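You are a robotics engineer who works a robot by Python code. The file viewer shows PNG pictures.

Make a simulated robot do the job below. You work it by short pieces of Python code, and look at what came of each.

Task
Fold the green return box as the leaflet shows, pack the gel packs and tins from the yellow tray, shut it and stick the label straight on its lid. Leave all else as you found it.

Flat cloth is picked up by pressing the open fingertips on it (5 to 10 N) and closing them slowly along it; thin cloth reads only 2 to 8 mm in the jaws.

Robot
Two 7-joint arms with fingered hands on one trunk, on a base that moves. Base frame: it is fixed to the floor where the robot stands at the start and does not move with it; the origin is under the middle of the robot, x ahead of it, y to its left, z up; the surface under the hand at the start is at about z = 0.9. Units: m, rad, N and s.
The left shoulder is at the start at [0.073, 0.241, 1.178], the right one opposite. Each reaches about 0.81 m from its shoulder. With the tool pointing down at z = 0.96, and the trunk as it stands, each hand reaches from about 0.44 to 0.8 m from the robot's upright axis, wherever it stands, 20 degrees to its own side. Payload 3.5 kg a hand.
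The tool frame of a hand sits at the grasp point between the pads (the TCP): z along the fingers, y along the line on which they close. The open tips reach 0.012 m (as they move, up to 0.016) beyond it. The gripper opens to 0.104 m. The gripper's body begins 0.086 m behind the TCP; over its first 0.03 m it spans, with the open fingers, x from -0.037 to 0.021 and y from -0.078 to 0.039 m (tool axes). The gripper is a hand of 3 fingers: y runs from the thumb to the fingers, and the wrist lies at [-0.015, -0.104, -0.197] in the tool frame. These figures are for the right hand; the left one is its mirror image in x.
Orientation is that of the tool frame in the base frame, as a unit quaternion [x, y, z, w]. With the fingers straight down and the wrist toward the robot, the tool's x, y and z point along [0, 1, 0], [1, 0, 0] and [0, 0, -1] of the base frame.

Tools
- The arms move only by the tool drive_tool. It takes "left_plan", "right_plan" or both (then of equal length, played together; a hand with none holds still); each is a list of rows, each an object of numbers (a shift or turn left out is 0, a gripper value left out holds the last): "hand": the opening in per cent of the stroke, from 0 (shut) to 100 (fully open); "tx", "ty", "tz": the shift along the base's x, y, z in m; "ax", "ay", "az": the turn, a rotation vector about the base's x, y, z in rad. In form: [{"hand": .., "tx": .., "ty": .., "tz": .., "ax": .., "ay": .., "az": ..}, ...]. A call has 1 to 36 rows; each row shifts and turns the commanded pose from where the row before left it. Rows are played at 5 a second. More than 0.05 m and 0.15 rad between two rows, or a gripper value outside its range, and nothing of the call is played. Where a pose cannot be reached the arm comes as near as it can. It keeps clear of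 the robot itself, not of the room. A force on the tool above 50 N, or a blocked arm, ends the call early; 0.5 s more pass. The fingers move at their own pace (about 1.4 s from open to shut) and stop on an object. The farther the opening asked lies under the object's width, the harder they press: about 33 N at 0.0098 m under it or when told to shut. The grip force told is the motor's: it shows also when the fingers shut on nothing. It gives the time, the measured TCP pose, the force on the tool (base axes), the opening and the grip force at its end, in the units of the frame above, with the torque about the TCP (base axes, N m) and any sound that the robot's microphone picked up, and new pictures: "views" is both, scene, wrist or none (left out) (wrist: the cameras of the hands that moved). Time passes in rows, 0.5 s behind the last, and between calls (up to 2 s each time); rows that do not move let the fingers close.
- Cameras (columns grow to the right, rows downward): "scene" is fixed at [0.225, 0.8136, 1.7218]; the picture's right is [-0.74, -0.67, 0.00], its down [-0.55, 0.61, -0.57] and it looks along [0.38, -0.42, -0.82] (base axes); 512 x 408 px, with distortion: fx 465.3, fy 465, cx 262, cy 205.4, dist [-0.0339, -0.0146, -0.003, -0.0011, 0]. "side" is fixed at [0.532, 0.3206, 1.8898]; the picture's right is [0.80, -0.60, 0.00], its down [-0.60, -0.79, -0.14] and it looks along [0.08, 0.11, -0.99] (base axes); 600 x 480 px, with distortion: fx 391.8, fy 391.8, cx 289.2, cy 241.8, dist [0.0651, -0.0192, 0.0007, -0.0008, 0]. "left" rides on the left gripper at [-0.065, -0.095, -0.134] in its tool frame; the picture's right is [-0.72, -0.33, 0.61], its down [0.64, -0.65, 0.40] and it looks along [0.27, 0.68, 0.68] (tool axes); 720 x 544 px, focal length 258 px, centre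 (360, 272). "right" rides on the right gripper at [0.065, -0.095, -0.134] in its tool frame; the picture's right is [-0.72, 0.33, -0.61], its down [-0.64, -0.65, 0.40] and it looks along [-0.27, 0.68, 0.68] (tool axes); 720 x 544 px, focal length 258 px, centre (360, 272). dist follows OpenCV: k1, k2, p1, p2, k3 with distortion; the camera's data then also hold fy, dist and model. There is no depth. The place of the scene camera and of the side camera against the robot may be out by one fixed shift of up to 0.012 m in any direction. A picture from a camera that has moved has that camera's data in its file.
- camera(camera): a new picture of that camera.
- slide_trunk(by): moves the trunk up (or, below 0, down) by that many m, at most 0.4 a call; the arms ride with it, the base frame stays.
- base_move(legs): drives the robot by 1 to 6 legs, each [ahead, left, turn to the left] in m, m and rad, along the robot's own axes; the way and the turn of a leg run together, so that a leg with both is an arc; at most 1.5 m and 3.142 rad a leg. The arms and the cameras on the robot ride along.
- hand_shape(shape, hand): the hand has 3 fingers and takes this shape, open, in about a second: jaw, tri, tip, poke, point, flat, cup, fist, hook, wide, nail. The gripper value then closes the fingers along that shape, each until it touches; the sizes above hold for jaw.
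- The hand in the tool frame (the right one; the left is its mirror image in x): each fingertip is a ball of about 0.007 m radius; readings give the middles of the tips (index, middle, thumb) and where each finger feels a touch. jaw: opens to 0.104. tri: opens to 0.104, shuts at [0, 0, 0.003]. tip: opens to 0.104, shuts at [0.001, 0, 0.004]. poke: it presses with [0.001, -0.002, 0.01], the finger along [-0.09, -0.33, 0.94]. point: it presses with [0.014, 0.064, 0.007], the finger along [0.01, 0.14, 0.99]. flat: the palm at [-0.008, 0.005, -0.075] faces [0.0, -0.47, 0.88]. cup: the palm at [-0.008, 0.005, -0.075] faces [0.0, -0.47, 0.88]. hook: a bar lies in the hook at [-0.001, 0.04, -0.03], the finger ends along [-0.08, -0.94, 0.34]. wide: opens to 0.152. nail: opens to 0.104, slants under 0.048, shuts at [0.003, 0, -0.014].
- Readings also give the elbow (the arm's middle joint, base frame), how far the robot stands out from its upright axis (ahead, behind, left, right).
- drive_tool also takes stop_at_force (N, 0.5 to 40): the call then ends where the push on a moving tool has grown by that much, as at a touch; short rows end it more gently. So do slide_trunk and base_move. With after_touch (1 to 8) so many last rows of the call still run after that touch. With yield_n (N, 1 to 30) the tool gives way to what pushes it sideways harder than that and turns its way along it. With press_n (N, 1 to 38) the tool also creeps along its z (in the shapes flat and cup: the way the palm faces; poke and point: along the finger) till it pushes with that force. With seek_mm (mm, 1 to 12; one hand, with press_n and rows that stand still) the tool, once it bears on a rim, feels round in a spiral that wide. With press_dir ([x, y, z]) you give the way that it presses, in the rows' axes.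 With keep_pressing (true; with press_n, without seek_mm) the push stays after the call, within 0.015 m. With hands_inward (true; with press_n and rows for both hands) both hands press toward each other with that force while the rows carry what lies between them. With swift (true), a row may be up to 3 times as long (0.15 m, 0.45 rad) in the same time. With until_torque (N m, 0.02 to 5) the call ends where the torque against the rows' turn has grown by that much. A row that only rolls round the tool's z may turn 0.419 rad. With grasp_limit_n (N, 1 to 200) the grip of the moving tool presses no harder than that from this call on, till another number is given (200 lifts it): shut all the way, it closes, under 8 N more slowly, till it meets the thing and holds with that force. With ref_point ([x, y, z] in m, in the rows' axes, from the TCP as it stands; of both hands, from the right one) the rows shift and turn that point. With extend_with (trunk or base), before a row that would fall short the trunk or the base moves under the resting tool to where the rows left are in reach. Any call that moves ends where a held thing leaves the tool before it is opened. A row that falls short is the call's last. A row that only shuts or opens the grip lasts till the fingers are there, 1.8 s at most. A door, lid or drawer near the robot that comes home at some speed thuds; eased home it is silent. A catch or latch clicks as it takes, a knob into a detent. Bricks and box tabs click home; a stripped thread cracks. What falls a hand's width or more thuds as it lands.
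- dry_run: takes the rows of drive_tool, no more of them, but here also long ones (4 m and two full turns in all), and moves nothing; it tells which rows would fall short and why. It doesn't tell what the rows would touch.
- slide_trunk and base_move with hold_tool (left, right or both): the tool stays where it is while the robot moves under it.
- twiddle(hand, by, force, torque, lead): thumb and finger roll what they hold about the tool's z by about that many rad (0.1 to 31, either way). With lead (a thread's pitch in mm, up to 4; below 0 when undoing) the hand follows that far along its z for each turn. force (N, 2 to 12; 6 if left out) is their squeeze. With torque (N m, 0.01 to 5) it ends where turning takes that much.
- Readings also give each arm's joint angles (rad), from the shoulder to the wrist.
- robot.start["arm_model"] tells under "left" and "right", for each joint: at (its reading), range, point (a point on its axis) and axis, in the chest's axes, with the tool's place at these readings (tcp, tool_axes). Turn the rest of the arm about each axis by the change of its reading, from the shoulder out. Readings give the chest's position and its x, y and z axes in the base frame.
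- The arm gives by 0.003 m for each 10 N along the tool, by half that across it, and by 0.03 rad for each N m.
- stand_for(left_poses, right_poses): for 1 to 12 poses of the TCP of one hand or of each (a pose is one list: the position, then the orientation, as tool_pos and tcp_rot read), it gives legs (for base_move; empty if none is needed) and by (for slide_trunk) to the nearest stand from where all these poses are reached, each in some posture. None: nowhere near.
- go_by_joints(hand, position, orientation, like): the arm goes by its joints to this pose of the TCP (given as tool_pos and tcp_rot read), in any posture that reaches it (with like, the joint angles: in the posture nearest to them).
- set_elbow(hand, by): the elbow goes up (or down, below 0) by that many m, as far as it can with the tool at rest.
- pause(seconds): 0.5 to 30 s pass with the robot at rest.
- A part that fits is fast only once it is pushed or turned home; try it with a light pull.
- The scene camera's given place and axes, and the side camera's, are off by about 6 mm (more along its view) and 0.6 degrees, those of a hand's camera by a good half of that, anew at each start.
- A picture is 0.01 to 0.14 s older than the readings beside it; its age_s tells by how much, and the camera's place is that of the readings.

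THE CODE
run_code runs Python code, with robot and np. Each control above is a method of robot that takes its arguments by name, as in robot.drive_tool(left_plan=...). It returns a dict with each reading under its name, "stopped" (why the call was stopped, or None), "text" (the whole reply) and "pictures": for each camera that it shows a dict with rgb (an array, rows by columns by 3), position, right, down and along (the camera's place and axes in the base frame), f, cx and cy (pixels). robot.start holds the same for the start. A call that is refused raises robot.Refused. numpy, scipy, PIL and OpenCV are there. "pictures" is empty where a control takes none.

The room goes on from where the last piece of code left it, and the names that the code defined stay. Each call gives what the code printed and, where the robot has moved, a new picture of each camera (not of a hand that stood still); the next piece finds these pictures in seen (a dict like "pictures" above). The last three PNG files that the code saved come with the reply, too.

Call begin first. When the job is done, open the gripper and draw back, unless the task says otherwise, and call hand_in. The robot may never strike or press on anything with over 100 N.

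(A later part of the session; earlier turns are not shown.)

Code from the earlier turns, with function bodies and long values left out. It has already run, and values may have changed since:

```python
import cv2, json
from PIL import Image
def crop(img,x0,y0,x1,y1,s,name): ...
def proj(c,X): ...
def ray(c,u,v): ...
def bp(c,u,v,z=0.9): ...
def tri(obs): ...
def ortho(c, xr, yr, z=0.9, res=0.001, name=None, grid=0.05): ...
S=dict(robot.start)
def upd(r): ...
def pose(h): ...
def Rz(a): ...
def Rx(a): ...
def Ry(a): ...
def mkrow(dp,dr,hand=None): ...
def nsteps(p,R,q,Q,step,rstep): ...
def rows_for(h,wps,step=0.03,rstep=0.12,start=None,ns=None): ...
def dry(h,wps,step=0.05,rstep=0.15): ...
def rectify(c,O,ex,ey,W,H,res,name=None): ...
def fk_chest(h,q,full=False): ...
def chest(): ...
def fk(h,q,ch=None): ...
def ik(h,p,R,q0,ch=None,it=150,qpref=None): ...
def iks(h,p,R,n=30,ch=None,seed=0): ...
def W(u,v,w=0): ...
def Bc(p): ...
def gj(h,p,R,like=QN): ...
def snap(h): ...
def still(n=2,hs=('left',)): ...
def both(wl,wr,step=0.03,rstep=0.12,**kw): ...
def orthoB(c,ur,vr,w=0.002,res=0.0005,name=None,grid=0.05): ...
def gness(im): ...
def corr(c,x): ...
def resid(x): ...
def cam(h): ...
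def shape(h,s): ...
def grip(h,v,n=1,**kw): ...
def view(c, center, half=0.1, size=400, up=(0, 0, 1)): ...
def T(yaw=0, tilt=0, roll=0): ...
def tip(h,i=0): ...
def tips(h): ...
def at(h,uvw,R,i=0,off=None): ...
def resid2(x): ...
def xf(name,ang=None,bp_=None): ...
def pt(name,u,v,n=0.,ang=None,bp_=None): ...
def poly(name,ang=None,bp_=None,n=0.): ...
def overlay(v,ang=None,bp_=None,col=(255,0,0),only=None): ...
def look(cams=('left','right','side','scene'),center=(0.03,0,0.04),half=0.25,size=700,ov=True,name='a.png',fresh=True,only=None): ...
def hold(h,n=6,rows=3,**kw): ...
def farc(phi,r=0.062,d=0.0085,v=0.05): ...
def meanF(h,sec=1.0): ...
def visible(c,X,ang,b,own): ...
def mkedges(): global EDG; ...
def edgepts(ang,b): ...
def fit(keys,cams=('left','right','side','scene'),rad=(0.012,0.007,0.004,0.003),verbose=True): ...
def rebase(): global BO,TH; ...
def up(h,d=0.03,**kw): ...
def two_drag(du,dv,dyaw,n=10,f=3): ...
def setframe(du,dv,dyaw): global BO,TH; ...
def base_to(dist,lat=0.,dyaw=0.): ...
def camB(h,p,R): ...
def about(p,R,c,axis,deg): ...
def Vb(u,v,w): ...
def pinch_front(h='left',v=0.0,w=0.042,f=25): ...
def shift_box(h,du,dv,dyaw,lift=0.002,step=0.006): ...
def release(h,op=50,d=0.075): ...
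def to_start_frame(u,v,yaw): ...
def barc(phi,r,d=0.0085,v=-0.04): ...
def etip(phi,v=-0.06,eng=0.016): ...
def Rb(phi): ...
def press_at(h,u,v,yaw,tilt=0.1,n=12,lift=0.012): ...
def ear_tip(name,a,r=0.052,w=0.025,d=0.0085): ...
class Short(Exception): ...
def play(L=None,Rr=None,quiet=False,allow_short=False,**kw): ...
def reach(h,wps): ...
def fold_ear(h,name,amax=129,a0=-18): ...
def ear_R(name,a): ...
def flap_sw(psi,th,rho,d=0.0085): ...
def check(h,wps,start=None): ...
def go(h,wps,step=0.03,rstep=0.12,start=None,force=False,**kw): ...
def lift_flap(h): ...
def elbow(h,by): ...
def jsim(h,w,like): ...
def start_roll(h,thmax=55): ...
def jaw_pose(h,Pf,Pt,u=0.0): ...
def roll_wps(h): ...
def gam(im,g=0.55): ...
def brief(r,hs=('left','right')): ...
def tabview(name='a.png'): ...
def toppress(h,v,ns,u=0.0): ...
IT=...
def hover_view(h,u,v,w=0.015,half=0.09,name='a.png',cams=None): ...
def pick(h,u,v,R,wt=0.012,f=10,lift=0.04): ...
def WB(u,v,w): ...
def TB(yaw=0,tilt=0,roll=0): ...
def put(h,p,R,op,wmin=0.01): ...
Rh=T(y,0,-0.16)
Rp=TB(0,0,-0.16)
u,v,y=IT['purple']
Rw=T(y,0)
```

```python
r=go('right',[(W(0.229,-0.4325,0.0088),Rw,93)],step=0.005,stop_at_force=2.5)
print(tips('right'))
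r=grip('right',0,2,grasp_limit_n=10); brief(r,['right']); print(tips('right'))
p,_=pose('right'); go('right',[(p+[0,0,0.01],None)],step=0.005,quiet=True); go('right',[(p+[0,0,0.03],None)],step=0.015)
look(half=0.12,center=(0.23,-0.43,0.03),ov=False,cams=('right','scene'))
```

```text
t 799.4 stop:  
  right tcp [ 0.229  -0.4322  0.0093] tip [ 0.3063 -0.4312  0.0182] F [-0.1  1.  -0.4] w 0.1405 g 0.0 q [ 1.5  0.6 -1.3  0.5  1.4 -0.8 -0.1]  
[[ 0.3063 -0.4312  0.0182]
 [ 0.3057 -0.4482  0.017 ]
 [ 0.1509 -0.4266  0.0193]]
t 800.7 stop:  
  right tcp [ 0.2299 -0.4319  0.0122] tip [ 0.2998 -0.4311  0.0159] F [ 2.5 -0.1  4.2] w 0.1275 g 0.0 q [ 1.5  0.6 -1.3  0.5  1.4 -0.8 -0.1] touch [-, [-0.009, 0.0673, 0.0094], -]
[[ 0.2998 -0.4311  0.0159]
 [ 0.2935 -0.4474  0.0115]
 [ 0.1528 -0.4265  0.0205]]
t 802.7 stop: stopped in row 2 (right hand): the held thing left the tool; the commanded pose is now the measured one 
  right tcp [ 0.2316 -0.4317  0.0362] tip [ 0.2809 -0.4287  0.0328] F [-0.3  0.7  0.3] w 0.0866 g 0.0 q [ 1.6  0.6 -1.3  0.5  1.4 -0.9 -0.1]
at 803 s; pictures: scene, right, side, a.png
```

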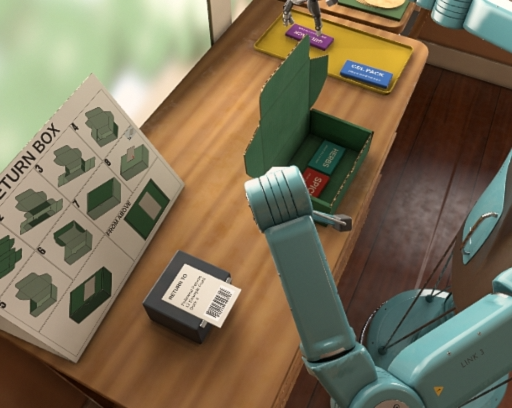

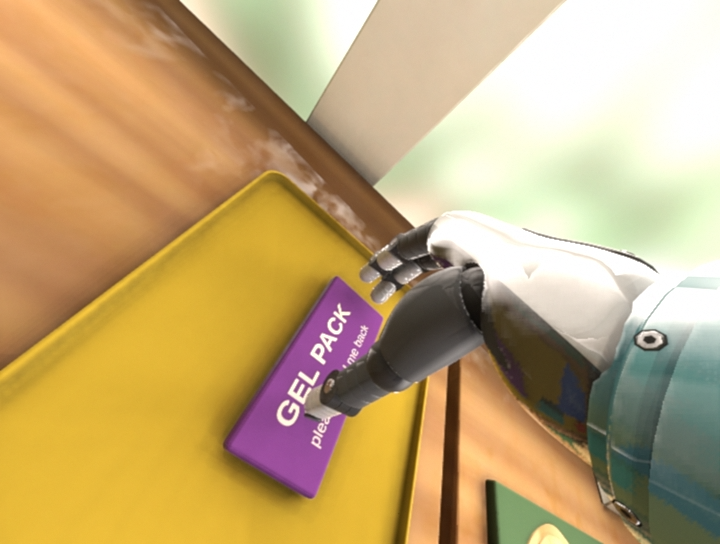

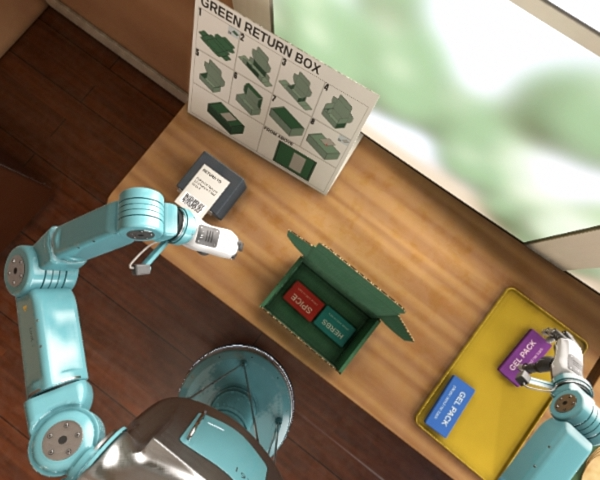

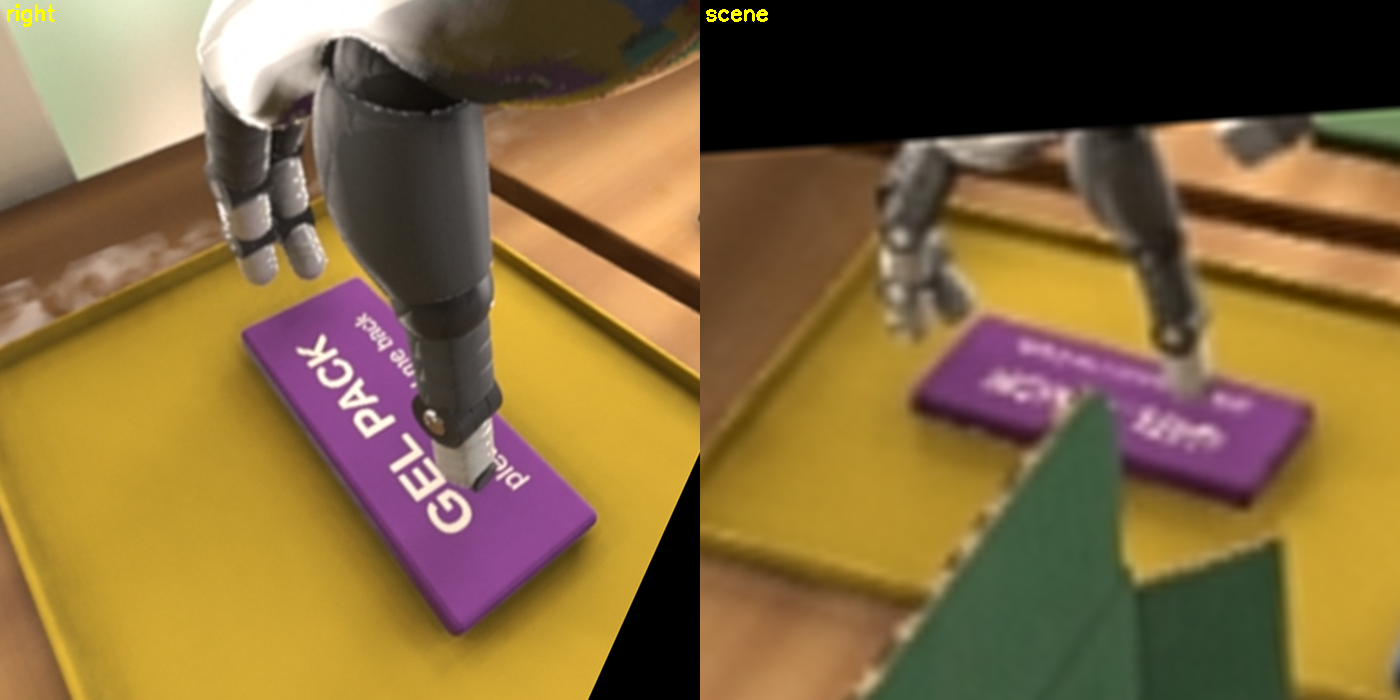

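```python
up('right',0.02,quiet=True); shape('right','jaw'); grip('right',50,2,grasp_limit_n=200)
def item_rect(c,name,w=0.0155,ur=(-0.09,0.35),vr=(-0.54,-0.29),res=0.0005):
    im=orthoB(c,ur,vr,w=w,res=res,grid=0).astype(np.float32); R_,G_,B_=im[...,0],im[...,1],im[...,2]
    m={'purple':(B_>G_*1.25)&(R_>G_*1.25)&(B_>45),'blue':(B_>R_*1.45)&(B_>G_*1.25)&(B_>60)}[name].astype(np.uint8)
    m=cv2.morphologyEx(m,cv2.MORPH_OPEN,np.ones((5,5),np.uint8))
    cs,_=cv2.findContours(m,cv2.RETR_EXTERNAL,cv2.CHAIN_APPROX_NONE); cn=max(cs,key=cv2.contourArea)
    bx=cv2.boxPoints(cv2.minAreaRect(cn)); P_=np.c_[ur[1]-bx[:,1]*res,vr[1]-bx[:,0]*res]
    e1,e2=P_[1]-P_[0],P_[2]-P_[1]; 
    if np.linalg.norm(e1)<np.linalg.norm(e2): e1,e2=e2,e1
    if e1[0]<0: e1=-e1
    return P_.mean(0).round(4),round(float(np.arctan2(e1[1],e1[0])),3),round(float(np.linalg.norm(e1)),4),round(float(np.linalg.norm(e2)),4)
go('right',[(W(0.207,-0.432,0.03),T(-0.1))],quiet=True); still(2,('right',))
c=cam('right'); print(item_rect(c,'purple'))
hover_view('right',0.207,-0.432,half=0.11)
```

```text
(array([ 0.2062, -0.4313], dtype=float32), -0.1, 0.1271, 0.0572)
at 809 s; pictures: scene, right, side, a.png
```

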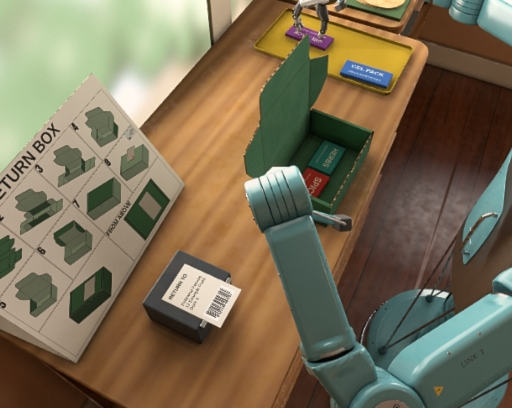

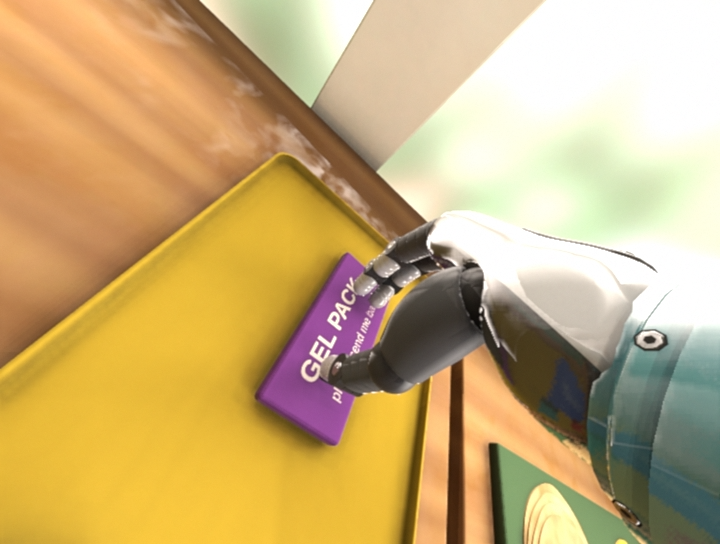

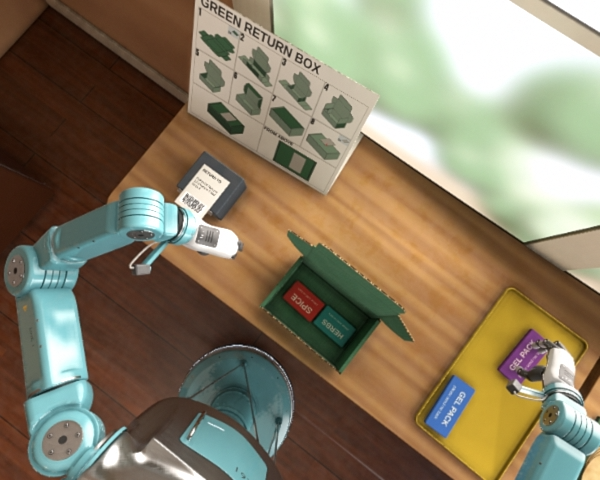

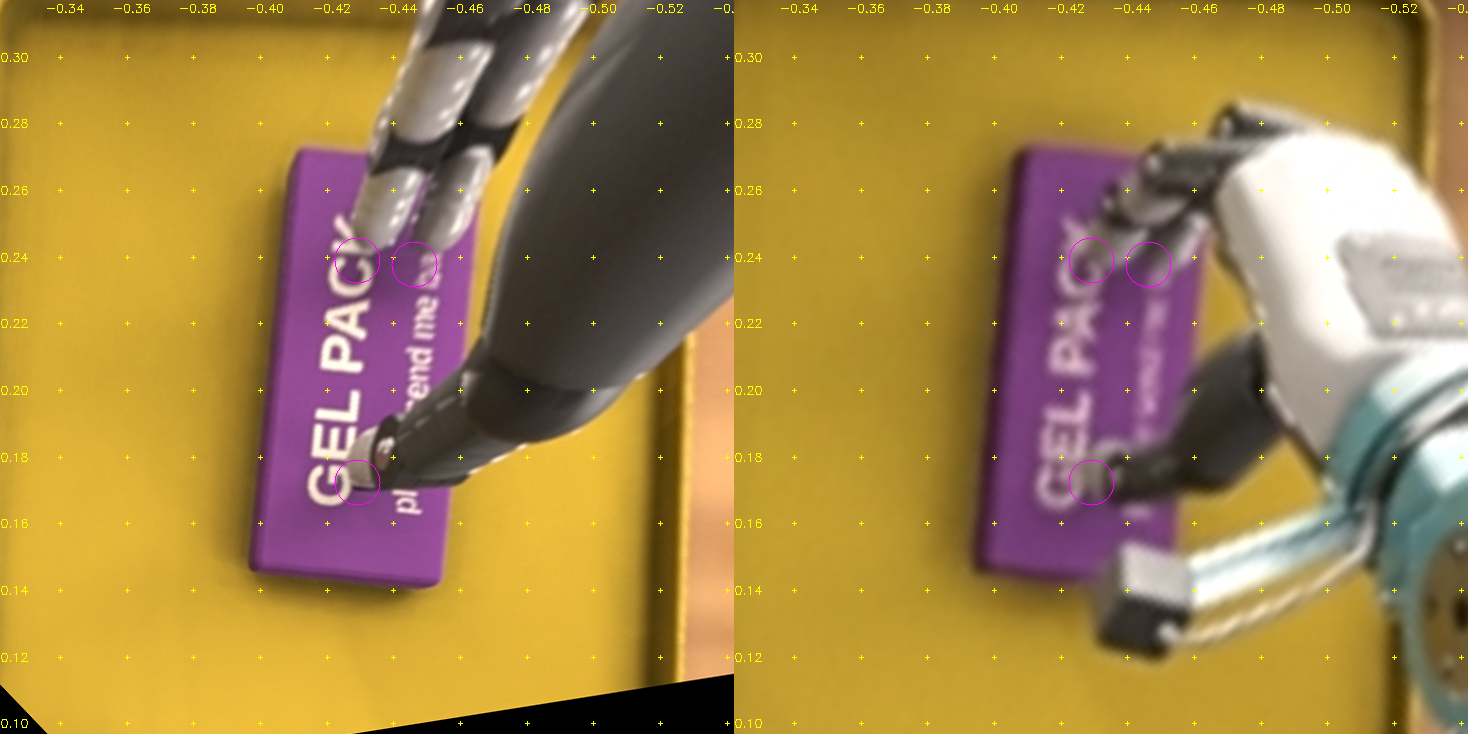

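```python
r=hold('right',3,rows=5); print(tips('right'))
r=go('right',[(pose('right')[0]+Vb(-0.03,-0.004,0),None)],step=0.006,press_n=3,press_dir=[0,0,-1],keep_pressing=True)
c=cam('right'); print(item_rect(c,'purple'))
Image.fromarray(orthoB(cam('side'),(-0.1,0.42),(-0.58,-0.25),w=0.015,res=0.0006)).save('a.png')
```

```text
t 810.6 stop:  
  right tcp [ 0.2061 -0.4315  0.0268] tip [ 0.2391 -0.4288  0.0237] F [-0.1  0.   4.1] w 0.0523 g 0.0 q [ 1.5  0.8 -1.4  0.8  1.3 -0.9  0.2] touch [[0.0102, 0.0351, 0.0117], -, [0.0041, -0.0375, 0.0124]]
[[ 0.2391 -0.4288  0.0237]
 [ 0.2376 -0.4457  0.0233]
 [ 0.1722 -0.4282  0.024 ]]
t 812.2 stop:  
  right tcp [ 0.1783 -0.4349  0.0267] tip [ 0.2118 -0.4323  0.0226] F [ 1.  -0.6  2.9] w 0.0519 g 0.2 q [ 1.5  0.9 -1.4  1.1  1.2 -0.9  0.3] touch [[0.0102, 0.0356, 0.0123], [-0.0077, 0.0322, 0.0113], [0.0032, -0.0377, 0.0122]]
(array([ 0.1897, -0.433 ], dtype=float32), -0.105, 0.1285, 0.0572)
at 812 s; pictures: scene, right, side, a.png
```

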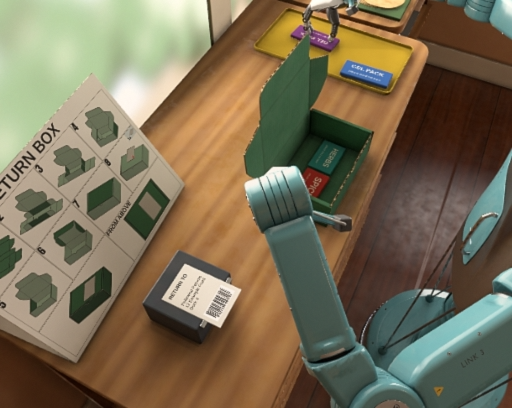

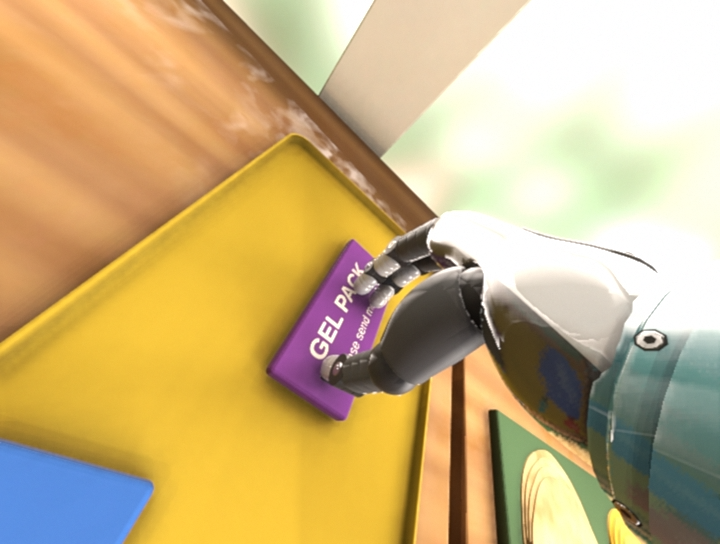

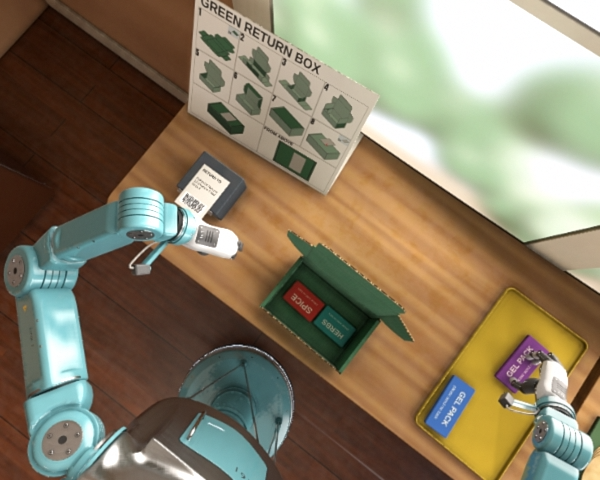

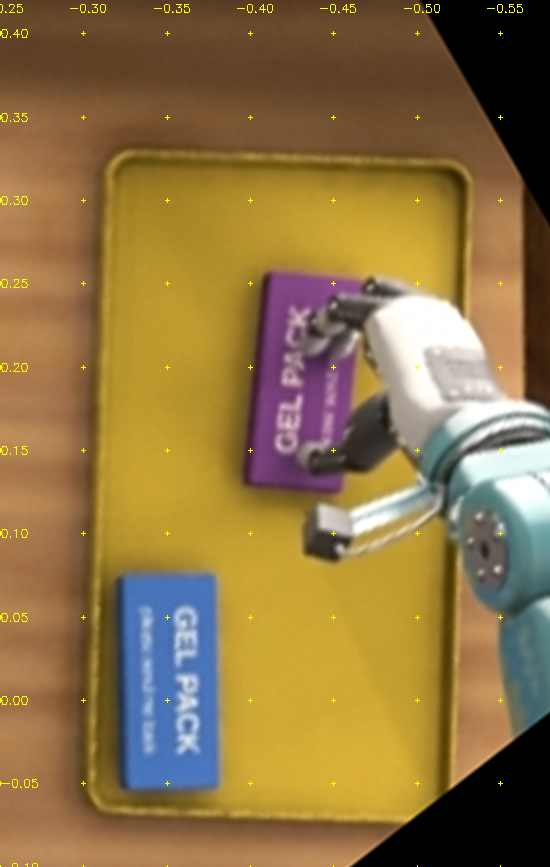

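```python
r=hold('right',5,rows=2,quiet=True)
r=go('right',[(pose('right')[0]+Vb(-0.06,-0.008,0),None)],step=0.005,press_n=5,press_dir=[0,0,-1],keep_pressing=True)
c=cam('right'); rc=item_rect(c,'purple'); print(rc)
if rc[0][0]-Bc(pose('right')[0])[0]<0.022:
    r=go('right',[(pose('right')[0]+Vb(-0.06,-0.006,0),None)],step=0.005,press_n=5,press_dir=[0,0,-1],keep_pressing=True)
    c=cam('right'); rc=item_rect(c,'purple'); print(rc)
Image.fromarray(orthoB(cam('side'),(-0.1,0.42),(-0.58,-0.25),w=0.015,res=0.0006)).save('a.png')
```

```text
t 815.9 stop:  
  right tcp [ 0.1173 -0.4432  0.0268] tip [ 0.1508 -0.4405  0.023 ] F [ 0.7 -0.9  4.3] w 0.0525 g 0.1 q [ 1.4  1.1 -1.4  1.4  1.2 -0.9  0.5] touch [[0.0097, 0.0363, 0.0114], [-0.0073, 0.0321, 0.012], -]
(array([ 0.15  , -0.4383], dtype=float32), -0.113, 0.1292, 0.0569)
at 816 s; pictures: scene, right, side, a.png
```

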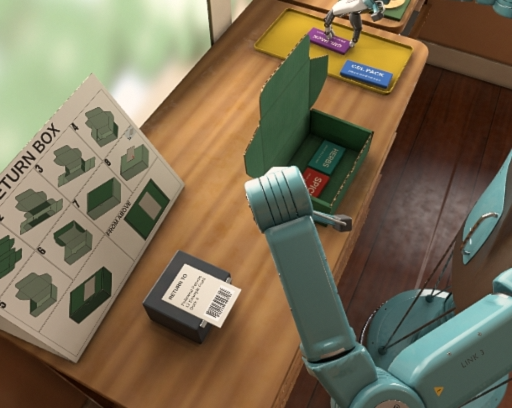

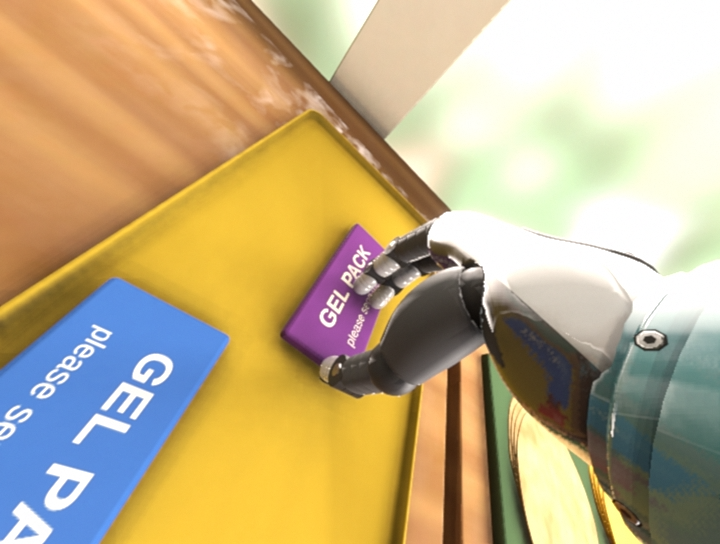

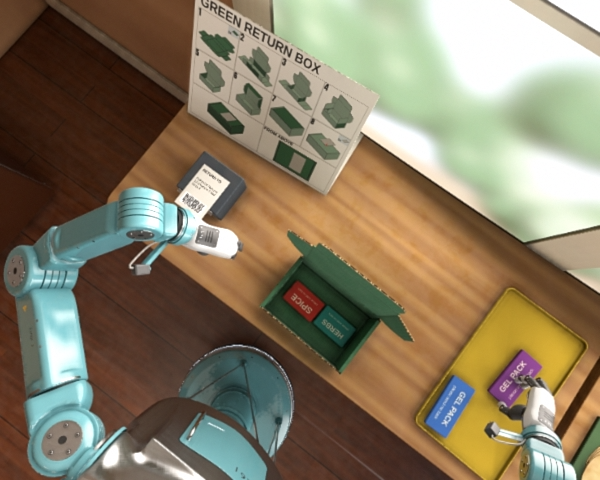

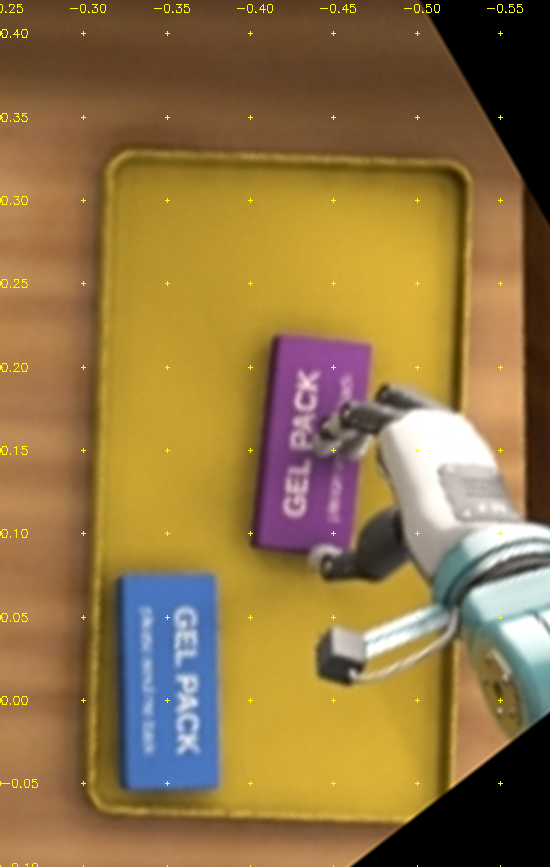

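```python
up('right',0.008,quiet=True)
go('right',[(W(0.17,-0.4395,0.034),T(-0.11)),(W(0.17,-0.4395,0.030),None)],quiet=True)
r=hold('right',5,rows=4,quiet=True)
r=go('right',[(pose('right')[0]+Vb(-0.075,-0.004,0),T(-0.25))],step=0.004,press_n=5,press_dir=[0,0,-1],keep_pressing=True)
up('right',0.02,quiet=True); still(2,('right',))
rc=item_rect(cam('right'),'purple'); print(rc, item_rect(cam('side'),'purple'))
(u,v),y=rc[0],rc[1]+np.pi/2
for ro in (0,-0.08,-0.16): print(ro,reach('right',[(W(u,v,0.016),T(y,0,ro))]))
```

```text
t 823.1 stop:  
  right tcp [ 0.0961 -0.4418  0.0271] tip [ 0.1296 -0.4446  0.0229] F [0.7 0.6 6.2] w 0.0528 g 0.1 q [ 1.4  1.2 -1.3  1.6  1.  -1.   0.8] touch [-, -, [0.0046, -0.0397, 0.0122]]
(array([ 0.1043, -0.4401], dtype=float32), -0.155, 0.1281, 0.0576) (array([ 0.1049, -0.4377], dtype=float32), -0.154, 0.128, 0.0583)
0 [0.605]
-0.08 [0.591]
-0.16 [0.576]
at 824 s; pictures: scene, right, side
```

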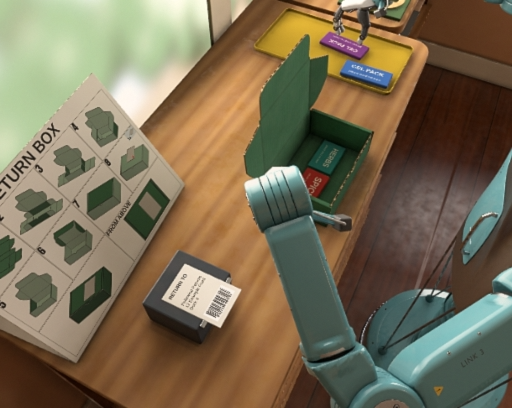

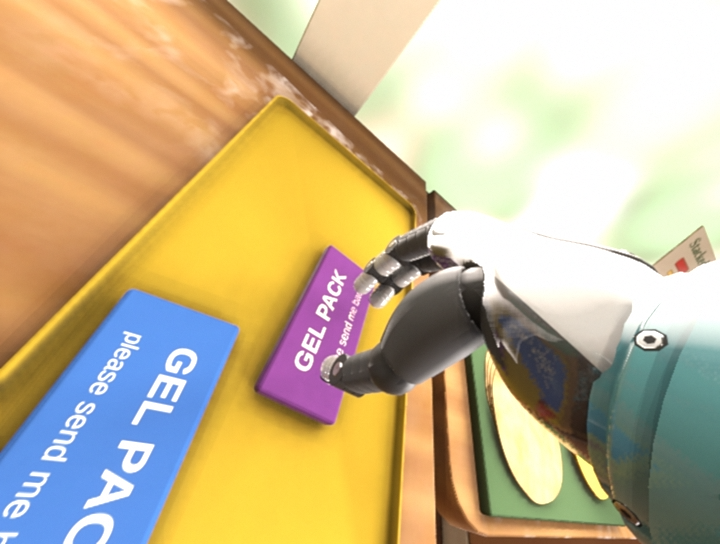

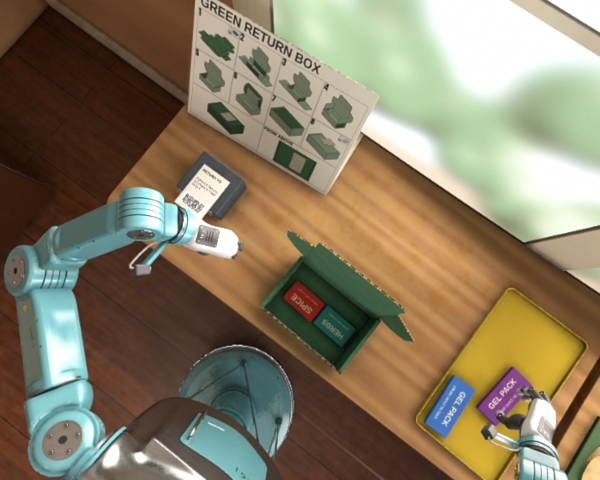

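```python
Rh=T(y,0,-0.16); u,v=0.1025,-0.439
go('right',[(W(0.07,-0.43,0.07),T(0.6,0,-0.1)),(W(u,v,0.06),Rh,68),(W(u,v,0.035),Rh)],quiet=True); still(2,('right',))
print(tips('right'))
pick('right',u,v,Rh,wt=0.0167,f=12,lift=0.04)
look(half=0.12,center=(0.1,-0.43,0.04),ov=False,cams=('right','scene'))
```

```text
[[ 0.1037 -0.3969  0.0301]
 [ 0.12   -0.3997  0.0323]
 [ 0.0953 -0.4812  0.0317]]
t 829.9 stop:  
  right tcp [ 0.1039 -0.4379  0.016 ] tip [ 0.1056 -0.3955  0.0115] F [ 0.7 -0.5  1.4] w 0.0701 g 0.1 q [ 1.5  0.8 -1.1  0.5  1.9 -1.5 -1.8] touch [[0.0095, 0.0464, 0.0113], -, -]
[[ 0.1056 -0.3955  0.0115]
 [ 0.1218 -0.3984  0.0137]
 [ 0.0972 -0.4799  0.0131]]
t 831.2 stop:  
  right tcp [ 0.1038 -0.438   0.0164] tip [ 0.1039 -0.4042  0.0119] F [0.2 0.1 1.6] w 0.0528 g 11.6 q [ 1.5  0.8 -1.1  0.5  1.9 -1.5 -1.8] touch [[0.0061, 0.0299, 0.0068], [-0.0109, 0.0278, 0.0042], [-0.0005, -0.0308, 0.0036]]
t 833.1 stop:  
  right tcp [ 0.1028 -0.4379  0.0556] tip [ 0.1023 -0.4059  0.0502] F [ 0.5  0.1 -1.3] w 0.0519 g 11.7 q [ 1.5  0.8 -1.1  0.6  1.9 -1.6 -1.7] touch [[0.006, 0.0276, 0.0033], [-0.0107, 0.0285, 0.0038], [-0.0001, -0.0298, 0.0027]]
at 833 s; pictures: scene, right, side, a.png
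```

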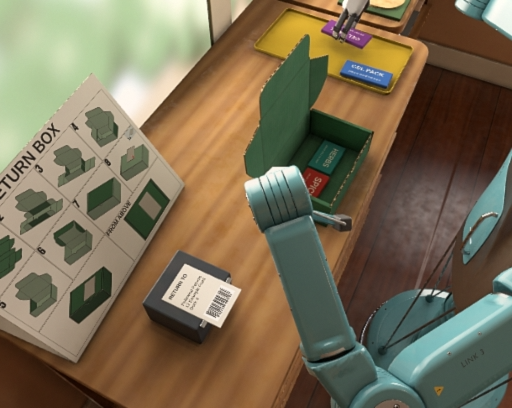

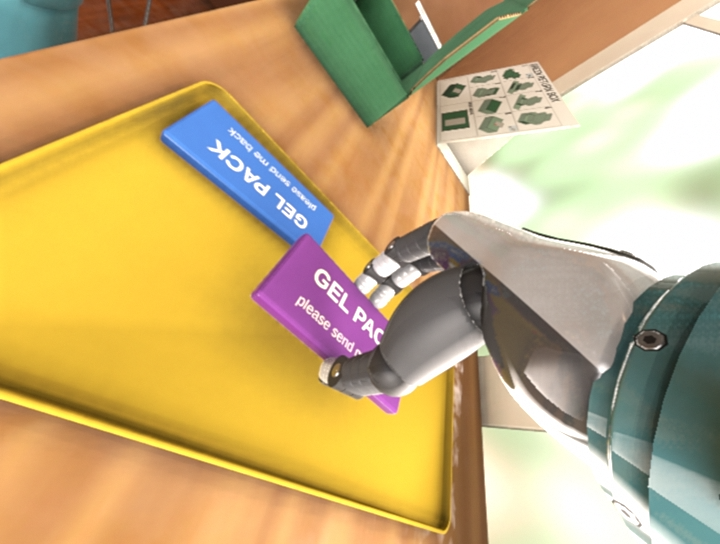

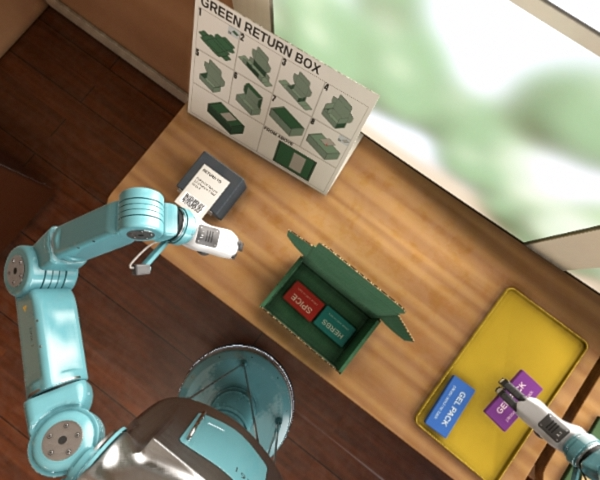

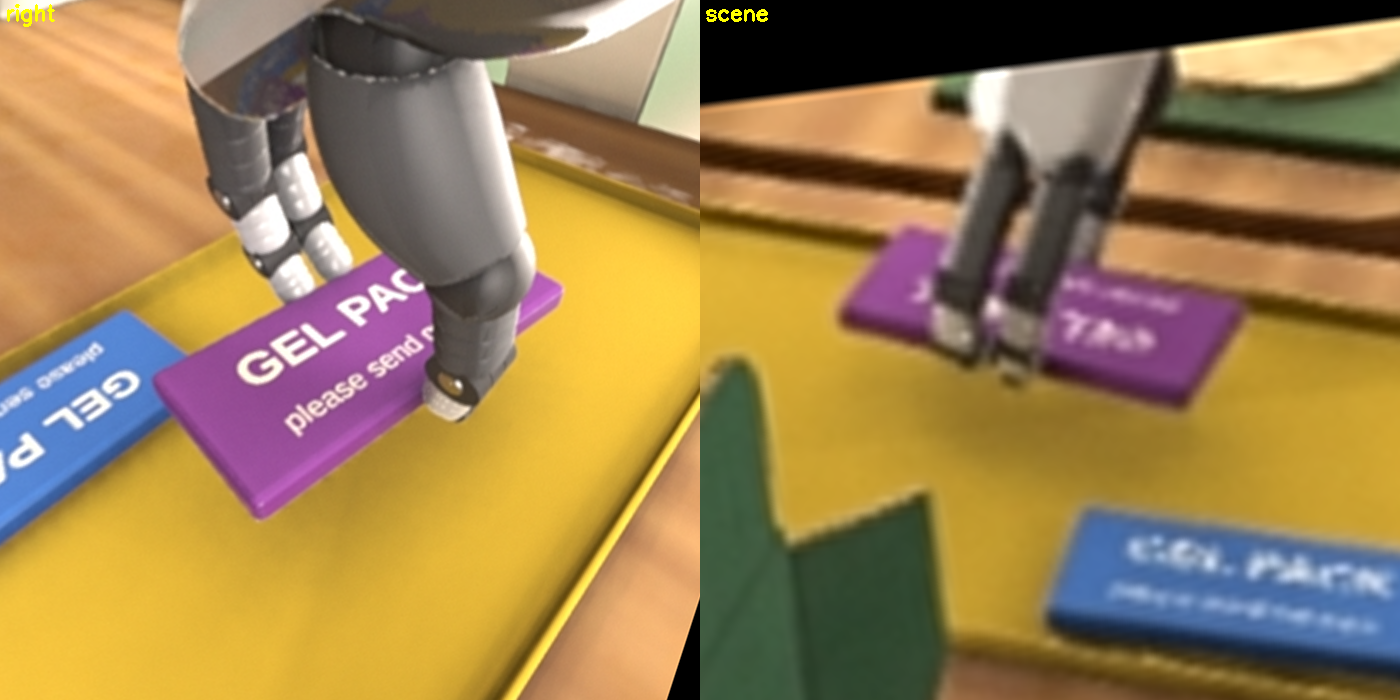

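```python
go('right',[(W(0.02,-0.36,0.11),T(1.0,0,-0.16)),(W(-0.025,-0.26,0.12),T(0.2,0,-0.16)),(WB(-0.02,0,0.12),Rp)],step=0.025,quiet=True)
go('right',[(WB(0.002,0,0.085),Rp),(WB(0.002,0,0.045),Rp)],step=0.015,stop_at_force=3)
put('right',WB(0.002,0,0.038),Rp,66,wmin=0.02)
still(1,('right',)); look(half=0.14,center=(0,0.016,0.03),ov=False,cams=('right','side'))
go('right',[(W(-0.025,-0.12,0.125),TB(0.1)),(W(-0.02,-0.27,0.125),T(0),50),(W(0.012,-0.348,0.06),T(0)),(W(0.012,-0.346,0.031),T(0))],quiet=True)
still(2,('right',))
print(item_rect(cam('right'),'blue'))
hover_view('right',0.012,-0.35,half=0.1,name='b.png')
```

```text
t 842.4 stop:  
  right tcp [-0.0003  0.0146  0.0449] tip [0.0314 0.0188 0.0396] F [-0.  -0.5 -1.7] w 0.0517 g 12.8 q [ 1.8  0.1 -1.7  1.8  1.  -1.6  1.7] touch [[0.0058, 0.0272, 0.0044], [-0.0117, 0.0273, 0.0041], [0.0, -0.0316, 0.003]]
t 844.2 stop: stopped in row 6 (right hand): the force on the tool changed by as much as was asked; the commanded pose now l 
  right tcp [0.003  0.0177 0.0272] tip [0.0347 0.0217 0.0218] F [-0.6  0.4 -0.7] w 0.0519 g 12.3 q [ 1.7  0.1 -1.8  1.7  0.9 -1.6  1.7] touch [[0.0065, 0.0277, 0.0044], [-0.0107, 0.0277, 0.0035], [-0.0006, -0.0312, 0.0028]]
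(array([ 0.009 , -0.3527], dtype=float32), 0.0, 0.128, 0.0585)
at 854 s; pictures: scene, right, side, a.png, b.png
```

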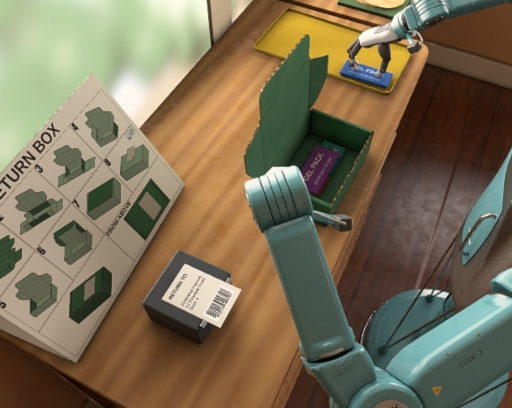

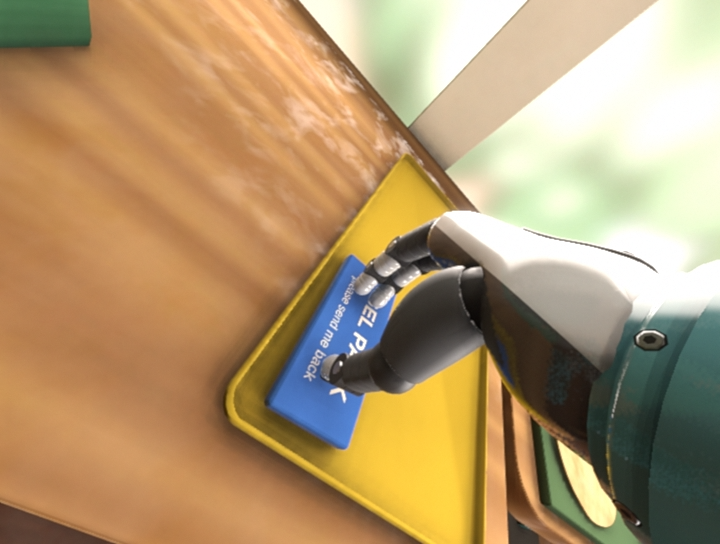

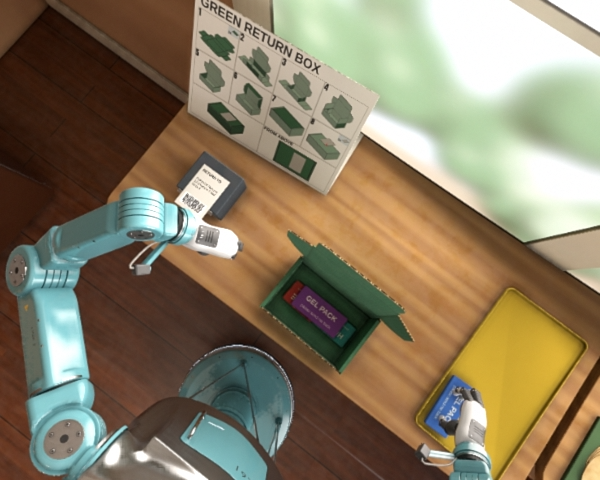

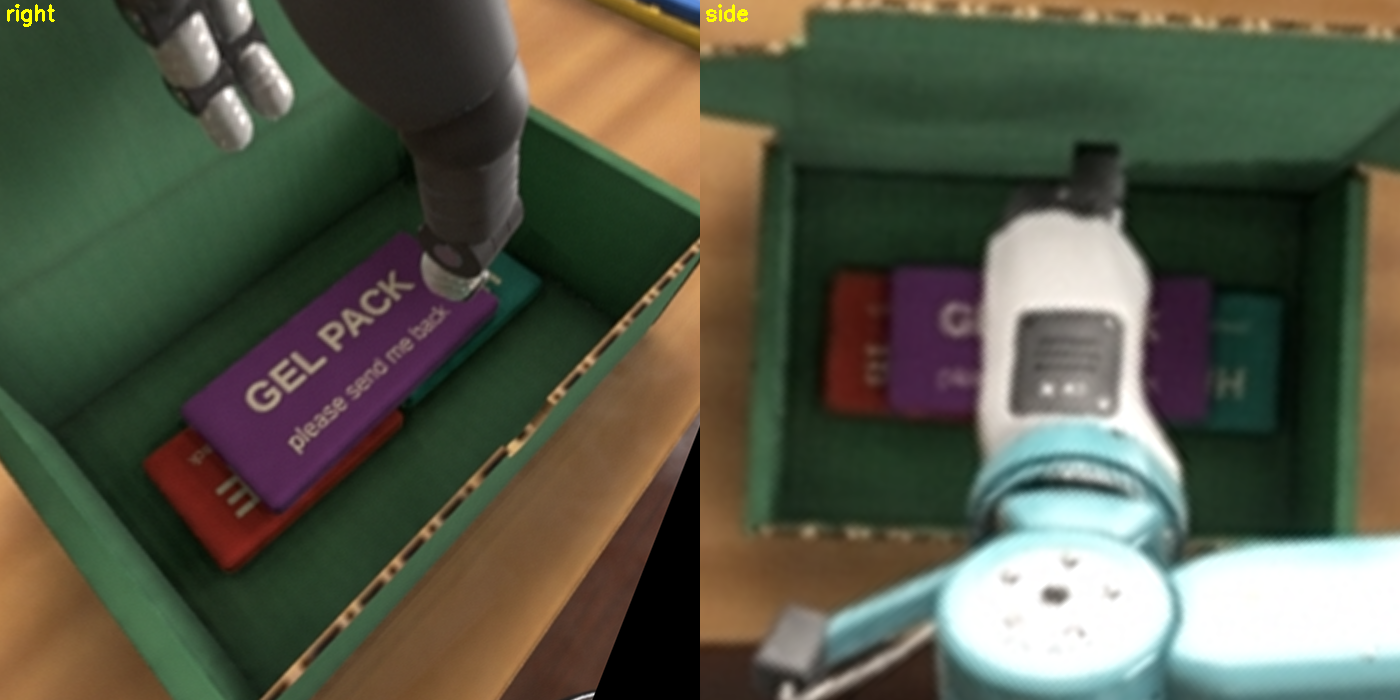

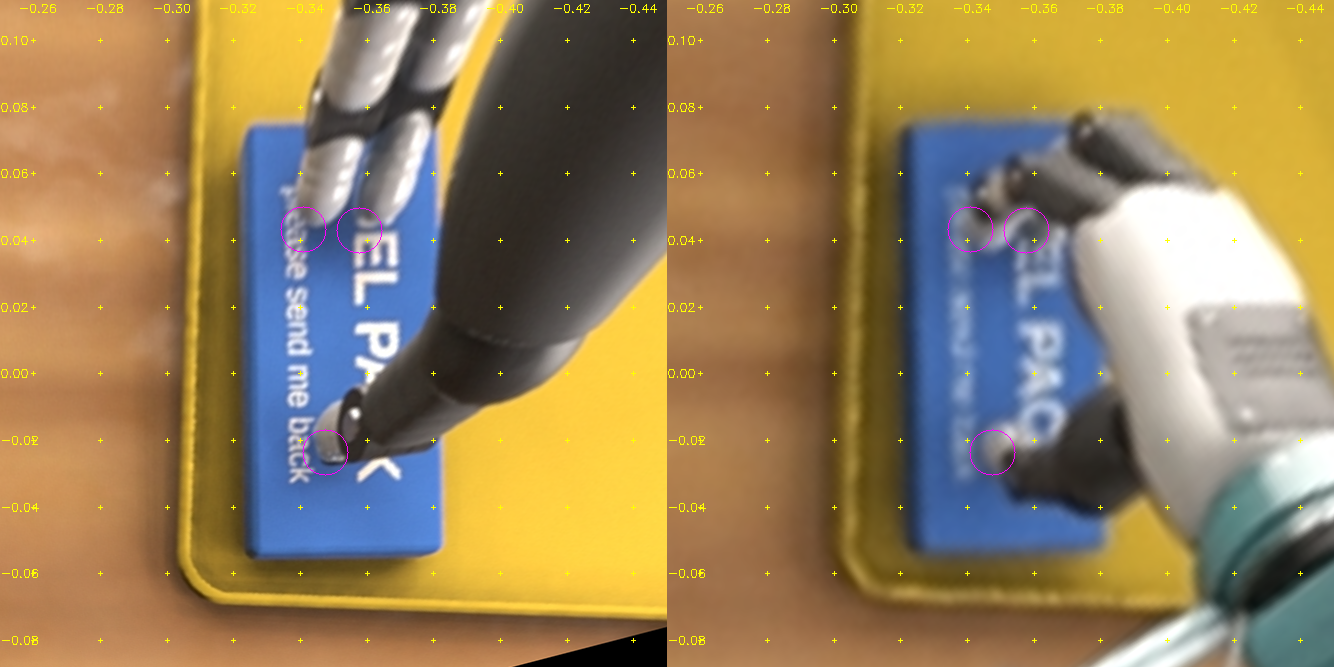

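```python
r=hold('right',4,rows=5,quiet=True)
r=go('right',[(pose('right')[0]+Vb(0.006,-0.028,0),None)],step=0.003,press_n=4,press_dir=[0,0,-1],keep_pressing=True)
up('right',0.015,quiet=True); still(2,('right',))
rc=item_rect(cam('right'),'blue'); print(rc)
hover_view('right',0.012,-0.37,half=0.1,name='b.png')
```

```text
t 857.9 stop:  
  right tcp [ 0.0159 -0.3742  0.0262] tip [ 0.0488 -0.3679  0.0229] F [-1.5  1.1  3.8] w 0.0515 g 0.1 q [ 1.7  1.4 -1.7  2.   1.  -0.9  0.8] touch [-, [-0.0094, 0.032, 0.0123], -]
(array([ 0.0132, -0.3645], dtype=float32), -0.013, 0.1276, 0.057)
at 859 s; pictures: scene, right, side, b.png
```

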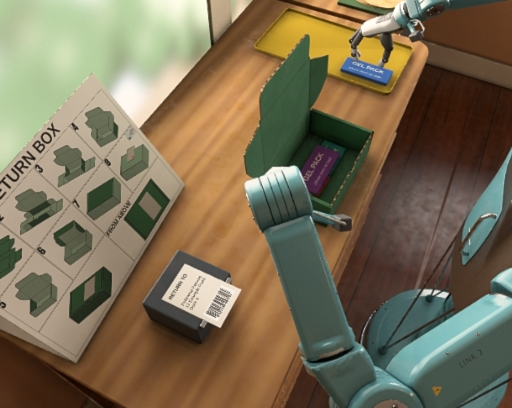

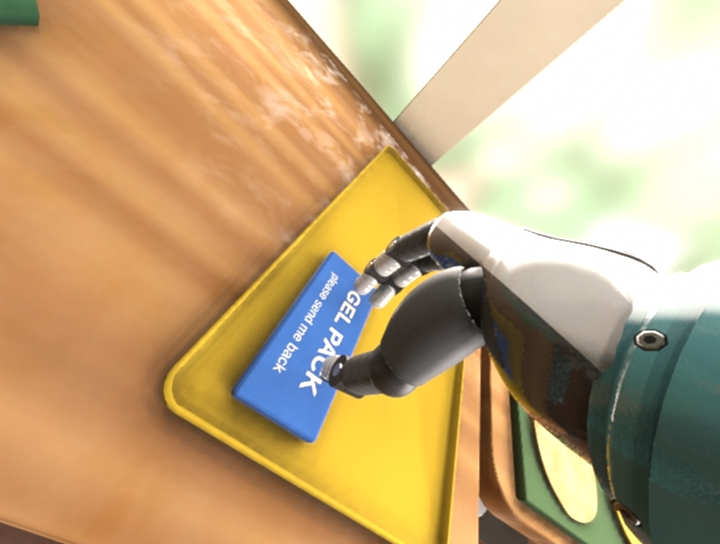

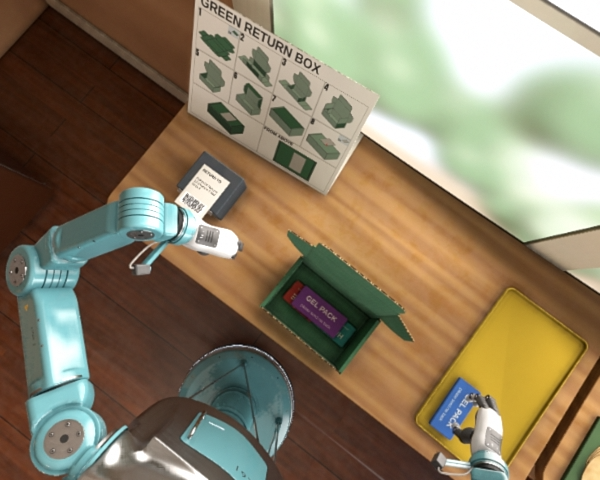

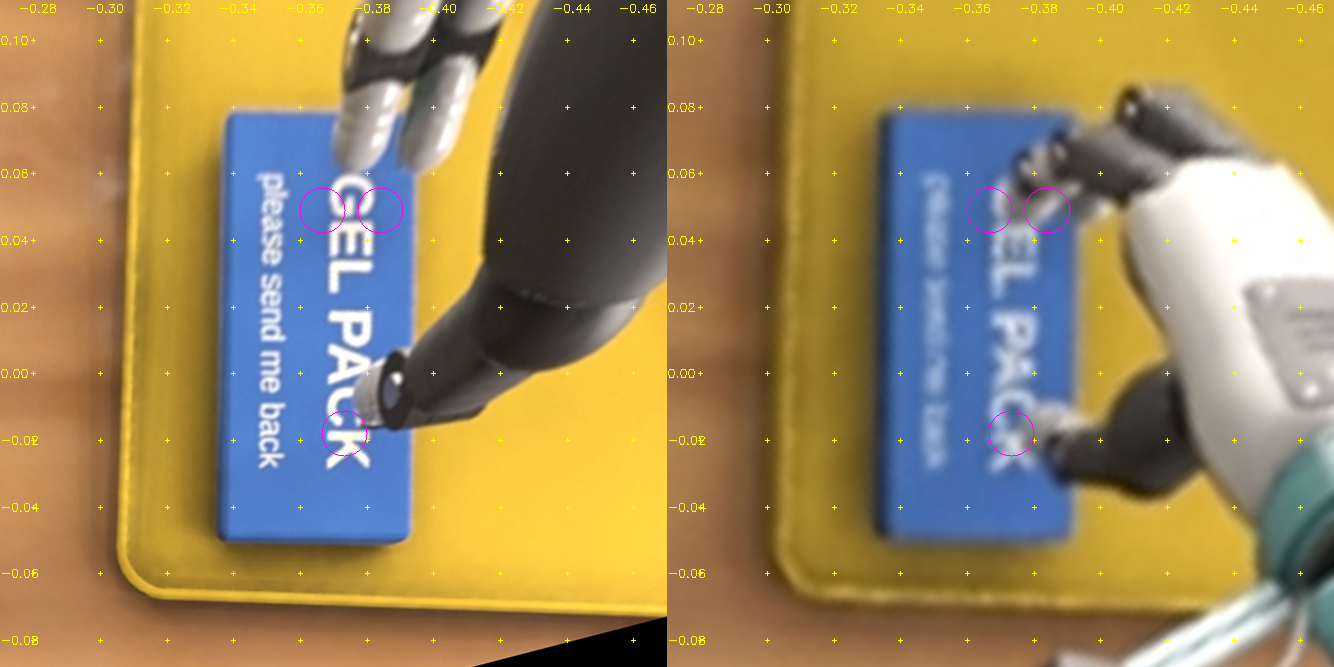

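```python
u,v,y=0.0125,-0.3645,np.pi/2-0.013; Rh=T(y,0,0)
go('right',[(W(u,v,0.06),Rh,65),(W(u,v,0.035),Rh)],quiet=True); still(2,('right',))
print(tips('right'))
pick('right',u,v,Rh,wt=0.0162,f=12,lift=0.04)
```

```text
[[ 0.006  -0.3267  0.0293]
 [ 0.0228 -0.3274  0.029 ]
 [ 0.0097 -0.41    0.0307]]
t 864.0 stop:  
  right tcp [ 0.0135 -0.3644  0.0171] tip [ 0.0082 -0.3232  0.0132] F [ 0.6 -0.3 -0.1] w 0.0651 g 0.1 q [ 1.6  1.1 -1.6  1.3  2.2 -1.3 -1.5]  
[[ 0.0082 -0.3232  0.0132]
 [ 0.025  -0.3238  0.0128]
 [ 0.0125 -0.4065  0.0149]]
t 865.2 stop:  
  right tcp [ 0.0131 -0.3644  0.0171] tip [ 0.0074 -0.3301  0.0131] F [0.3 0.2 1.2] w 0.0528 g 12.1 q [ 1.6  1.1 -1.6  1.3  2.2 -1.3 -1.5] touch [[0.0064, 0.0282, 0.0035], [-0.0105, 0.0294, 0.0046], [0.0007, -0.0287, 0.003]]
t 866.7 stop:  
  right tcp [ 0.0149 -0.3651  0.0565] tip [ 0.0092 -0.3309  0.0525] F [-0.1  0.4 -0.9] w 0.0527 g 11.9 q [ 1.7  1.1 -1.6  1.3  2.2 -1.4 -1.4] touch [[0.0055, 0.0288, 0.0039], [-0.0118, 0.0289, 0.0041], [0.0005, -0.029, 0.0027]]
at 867 s; pictures: scene, right, side
```

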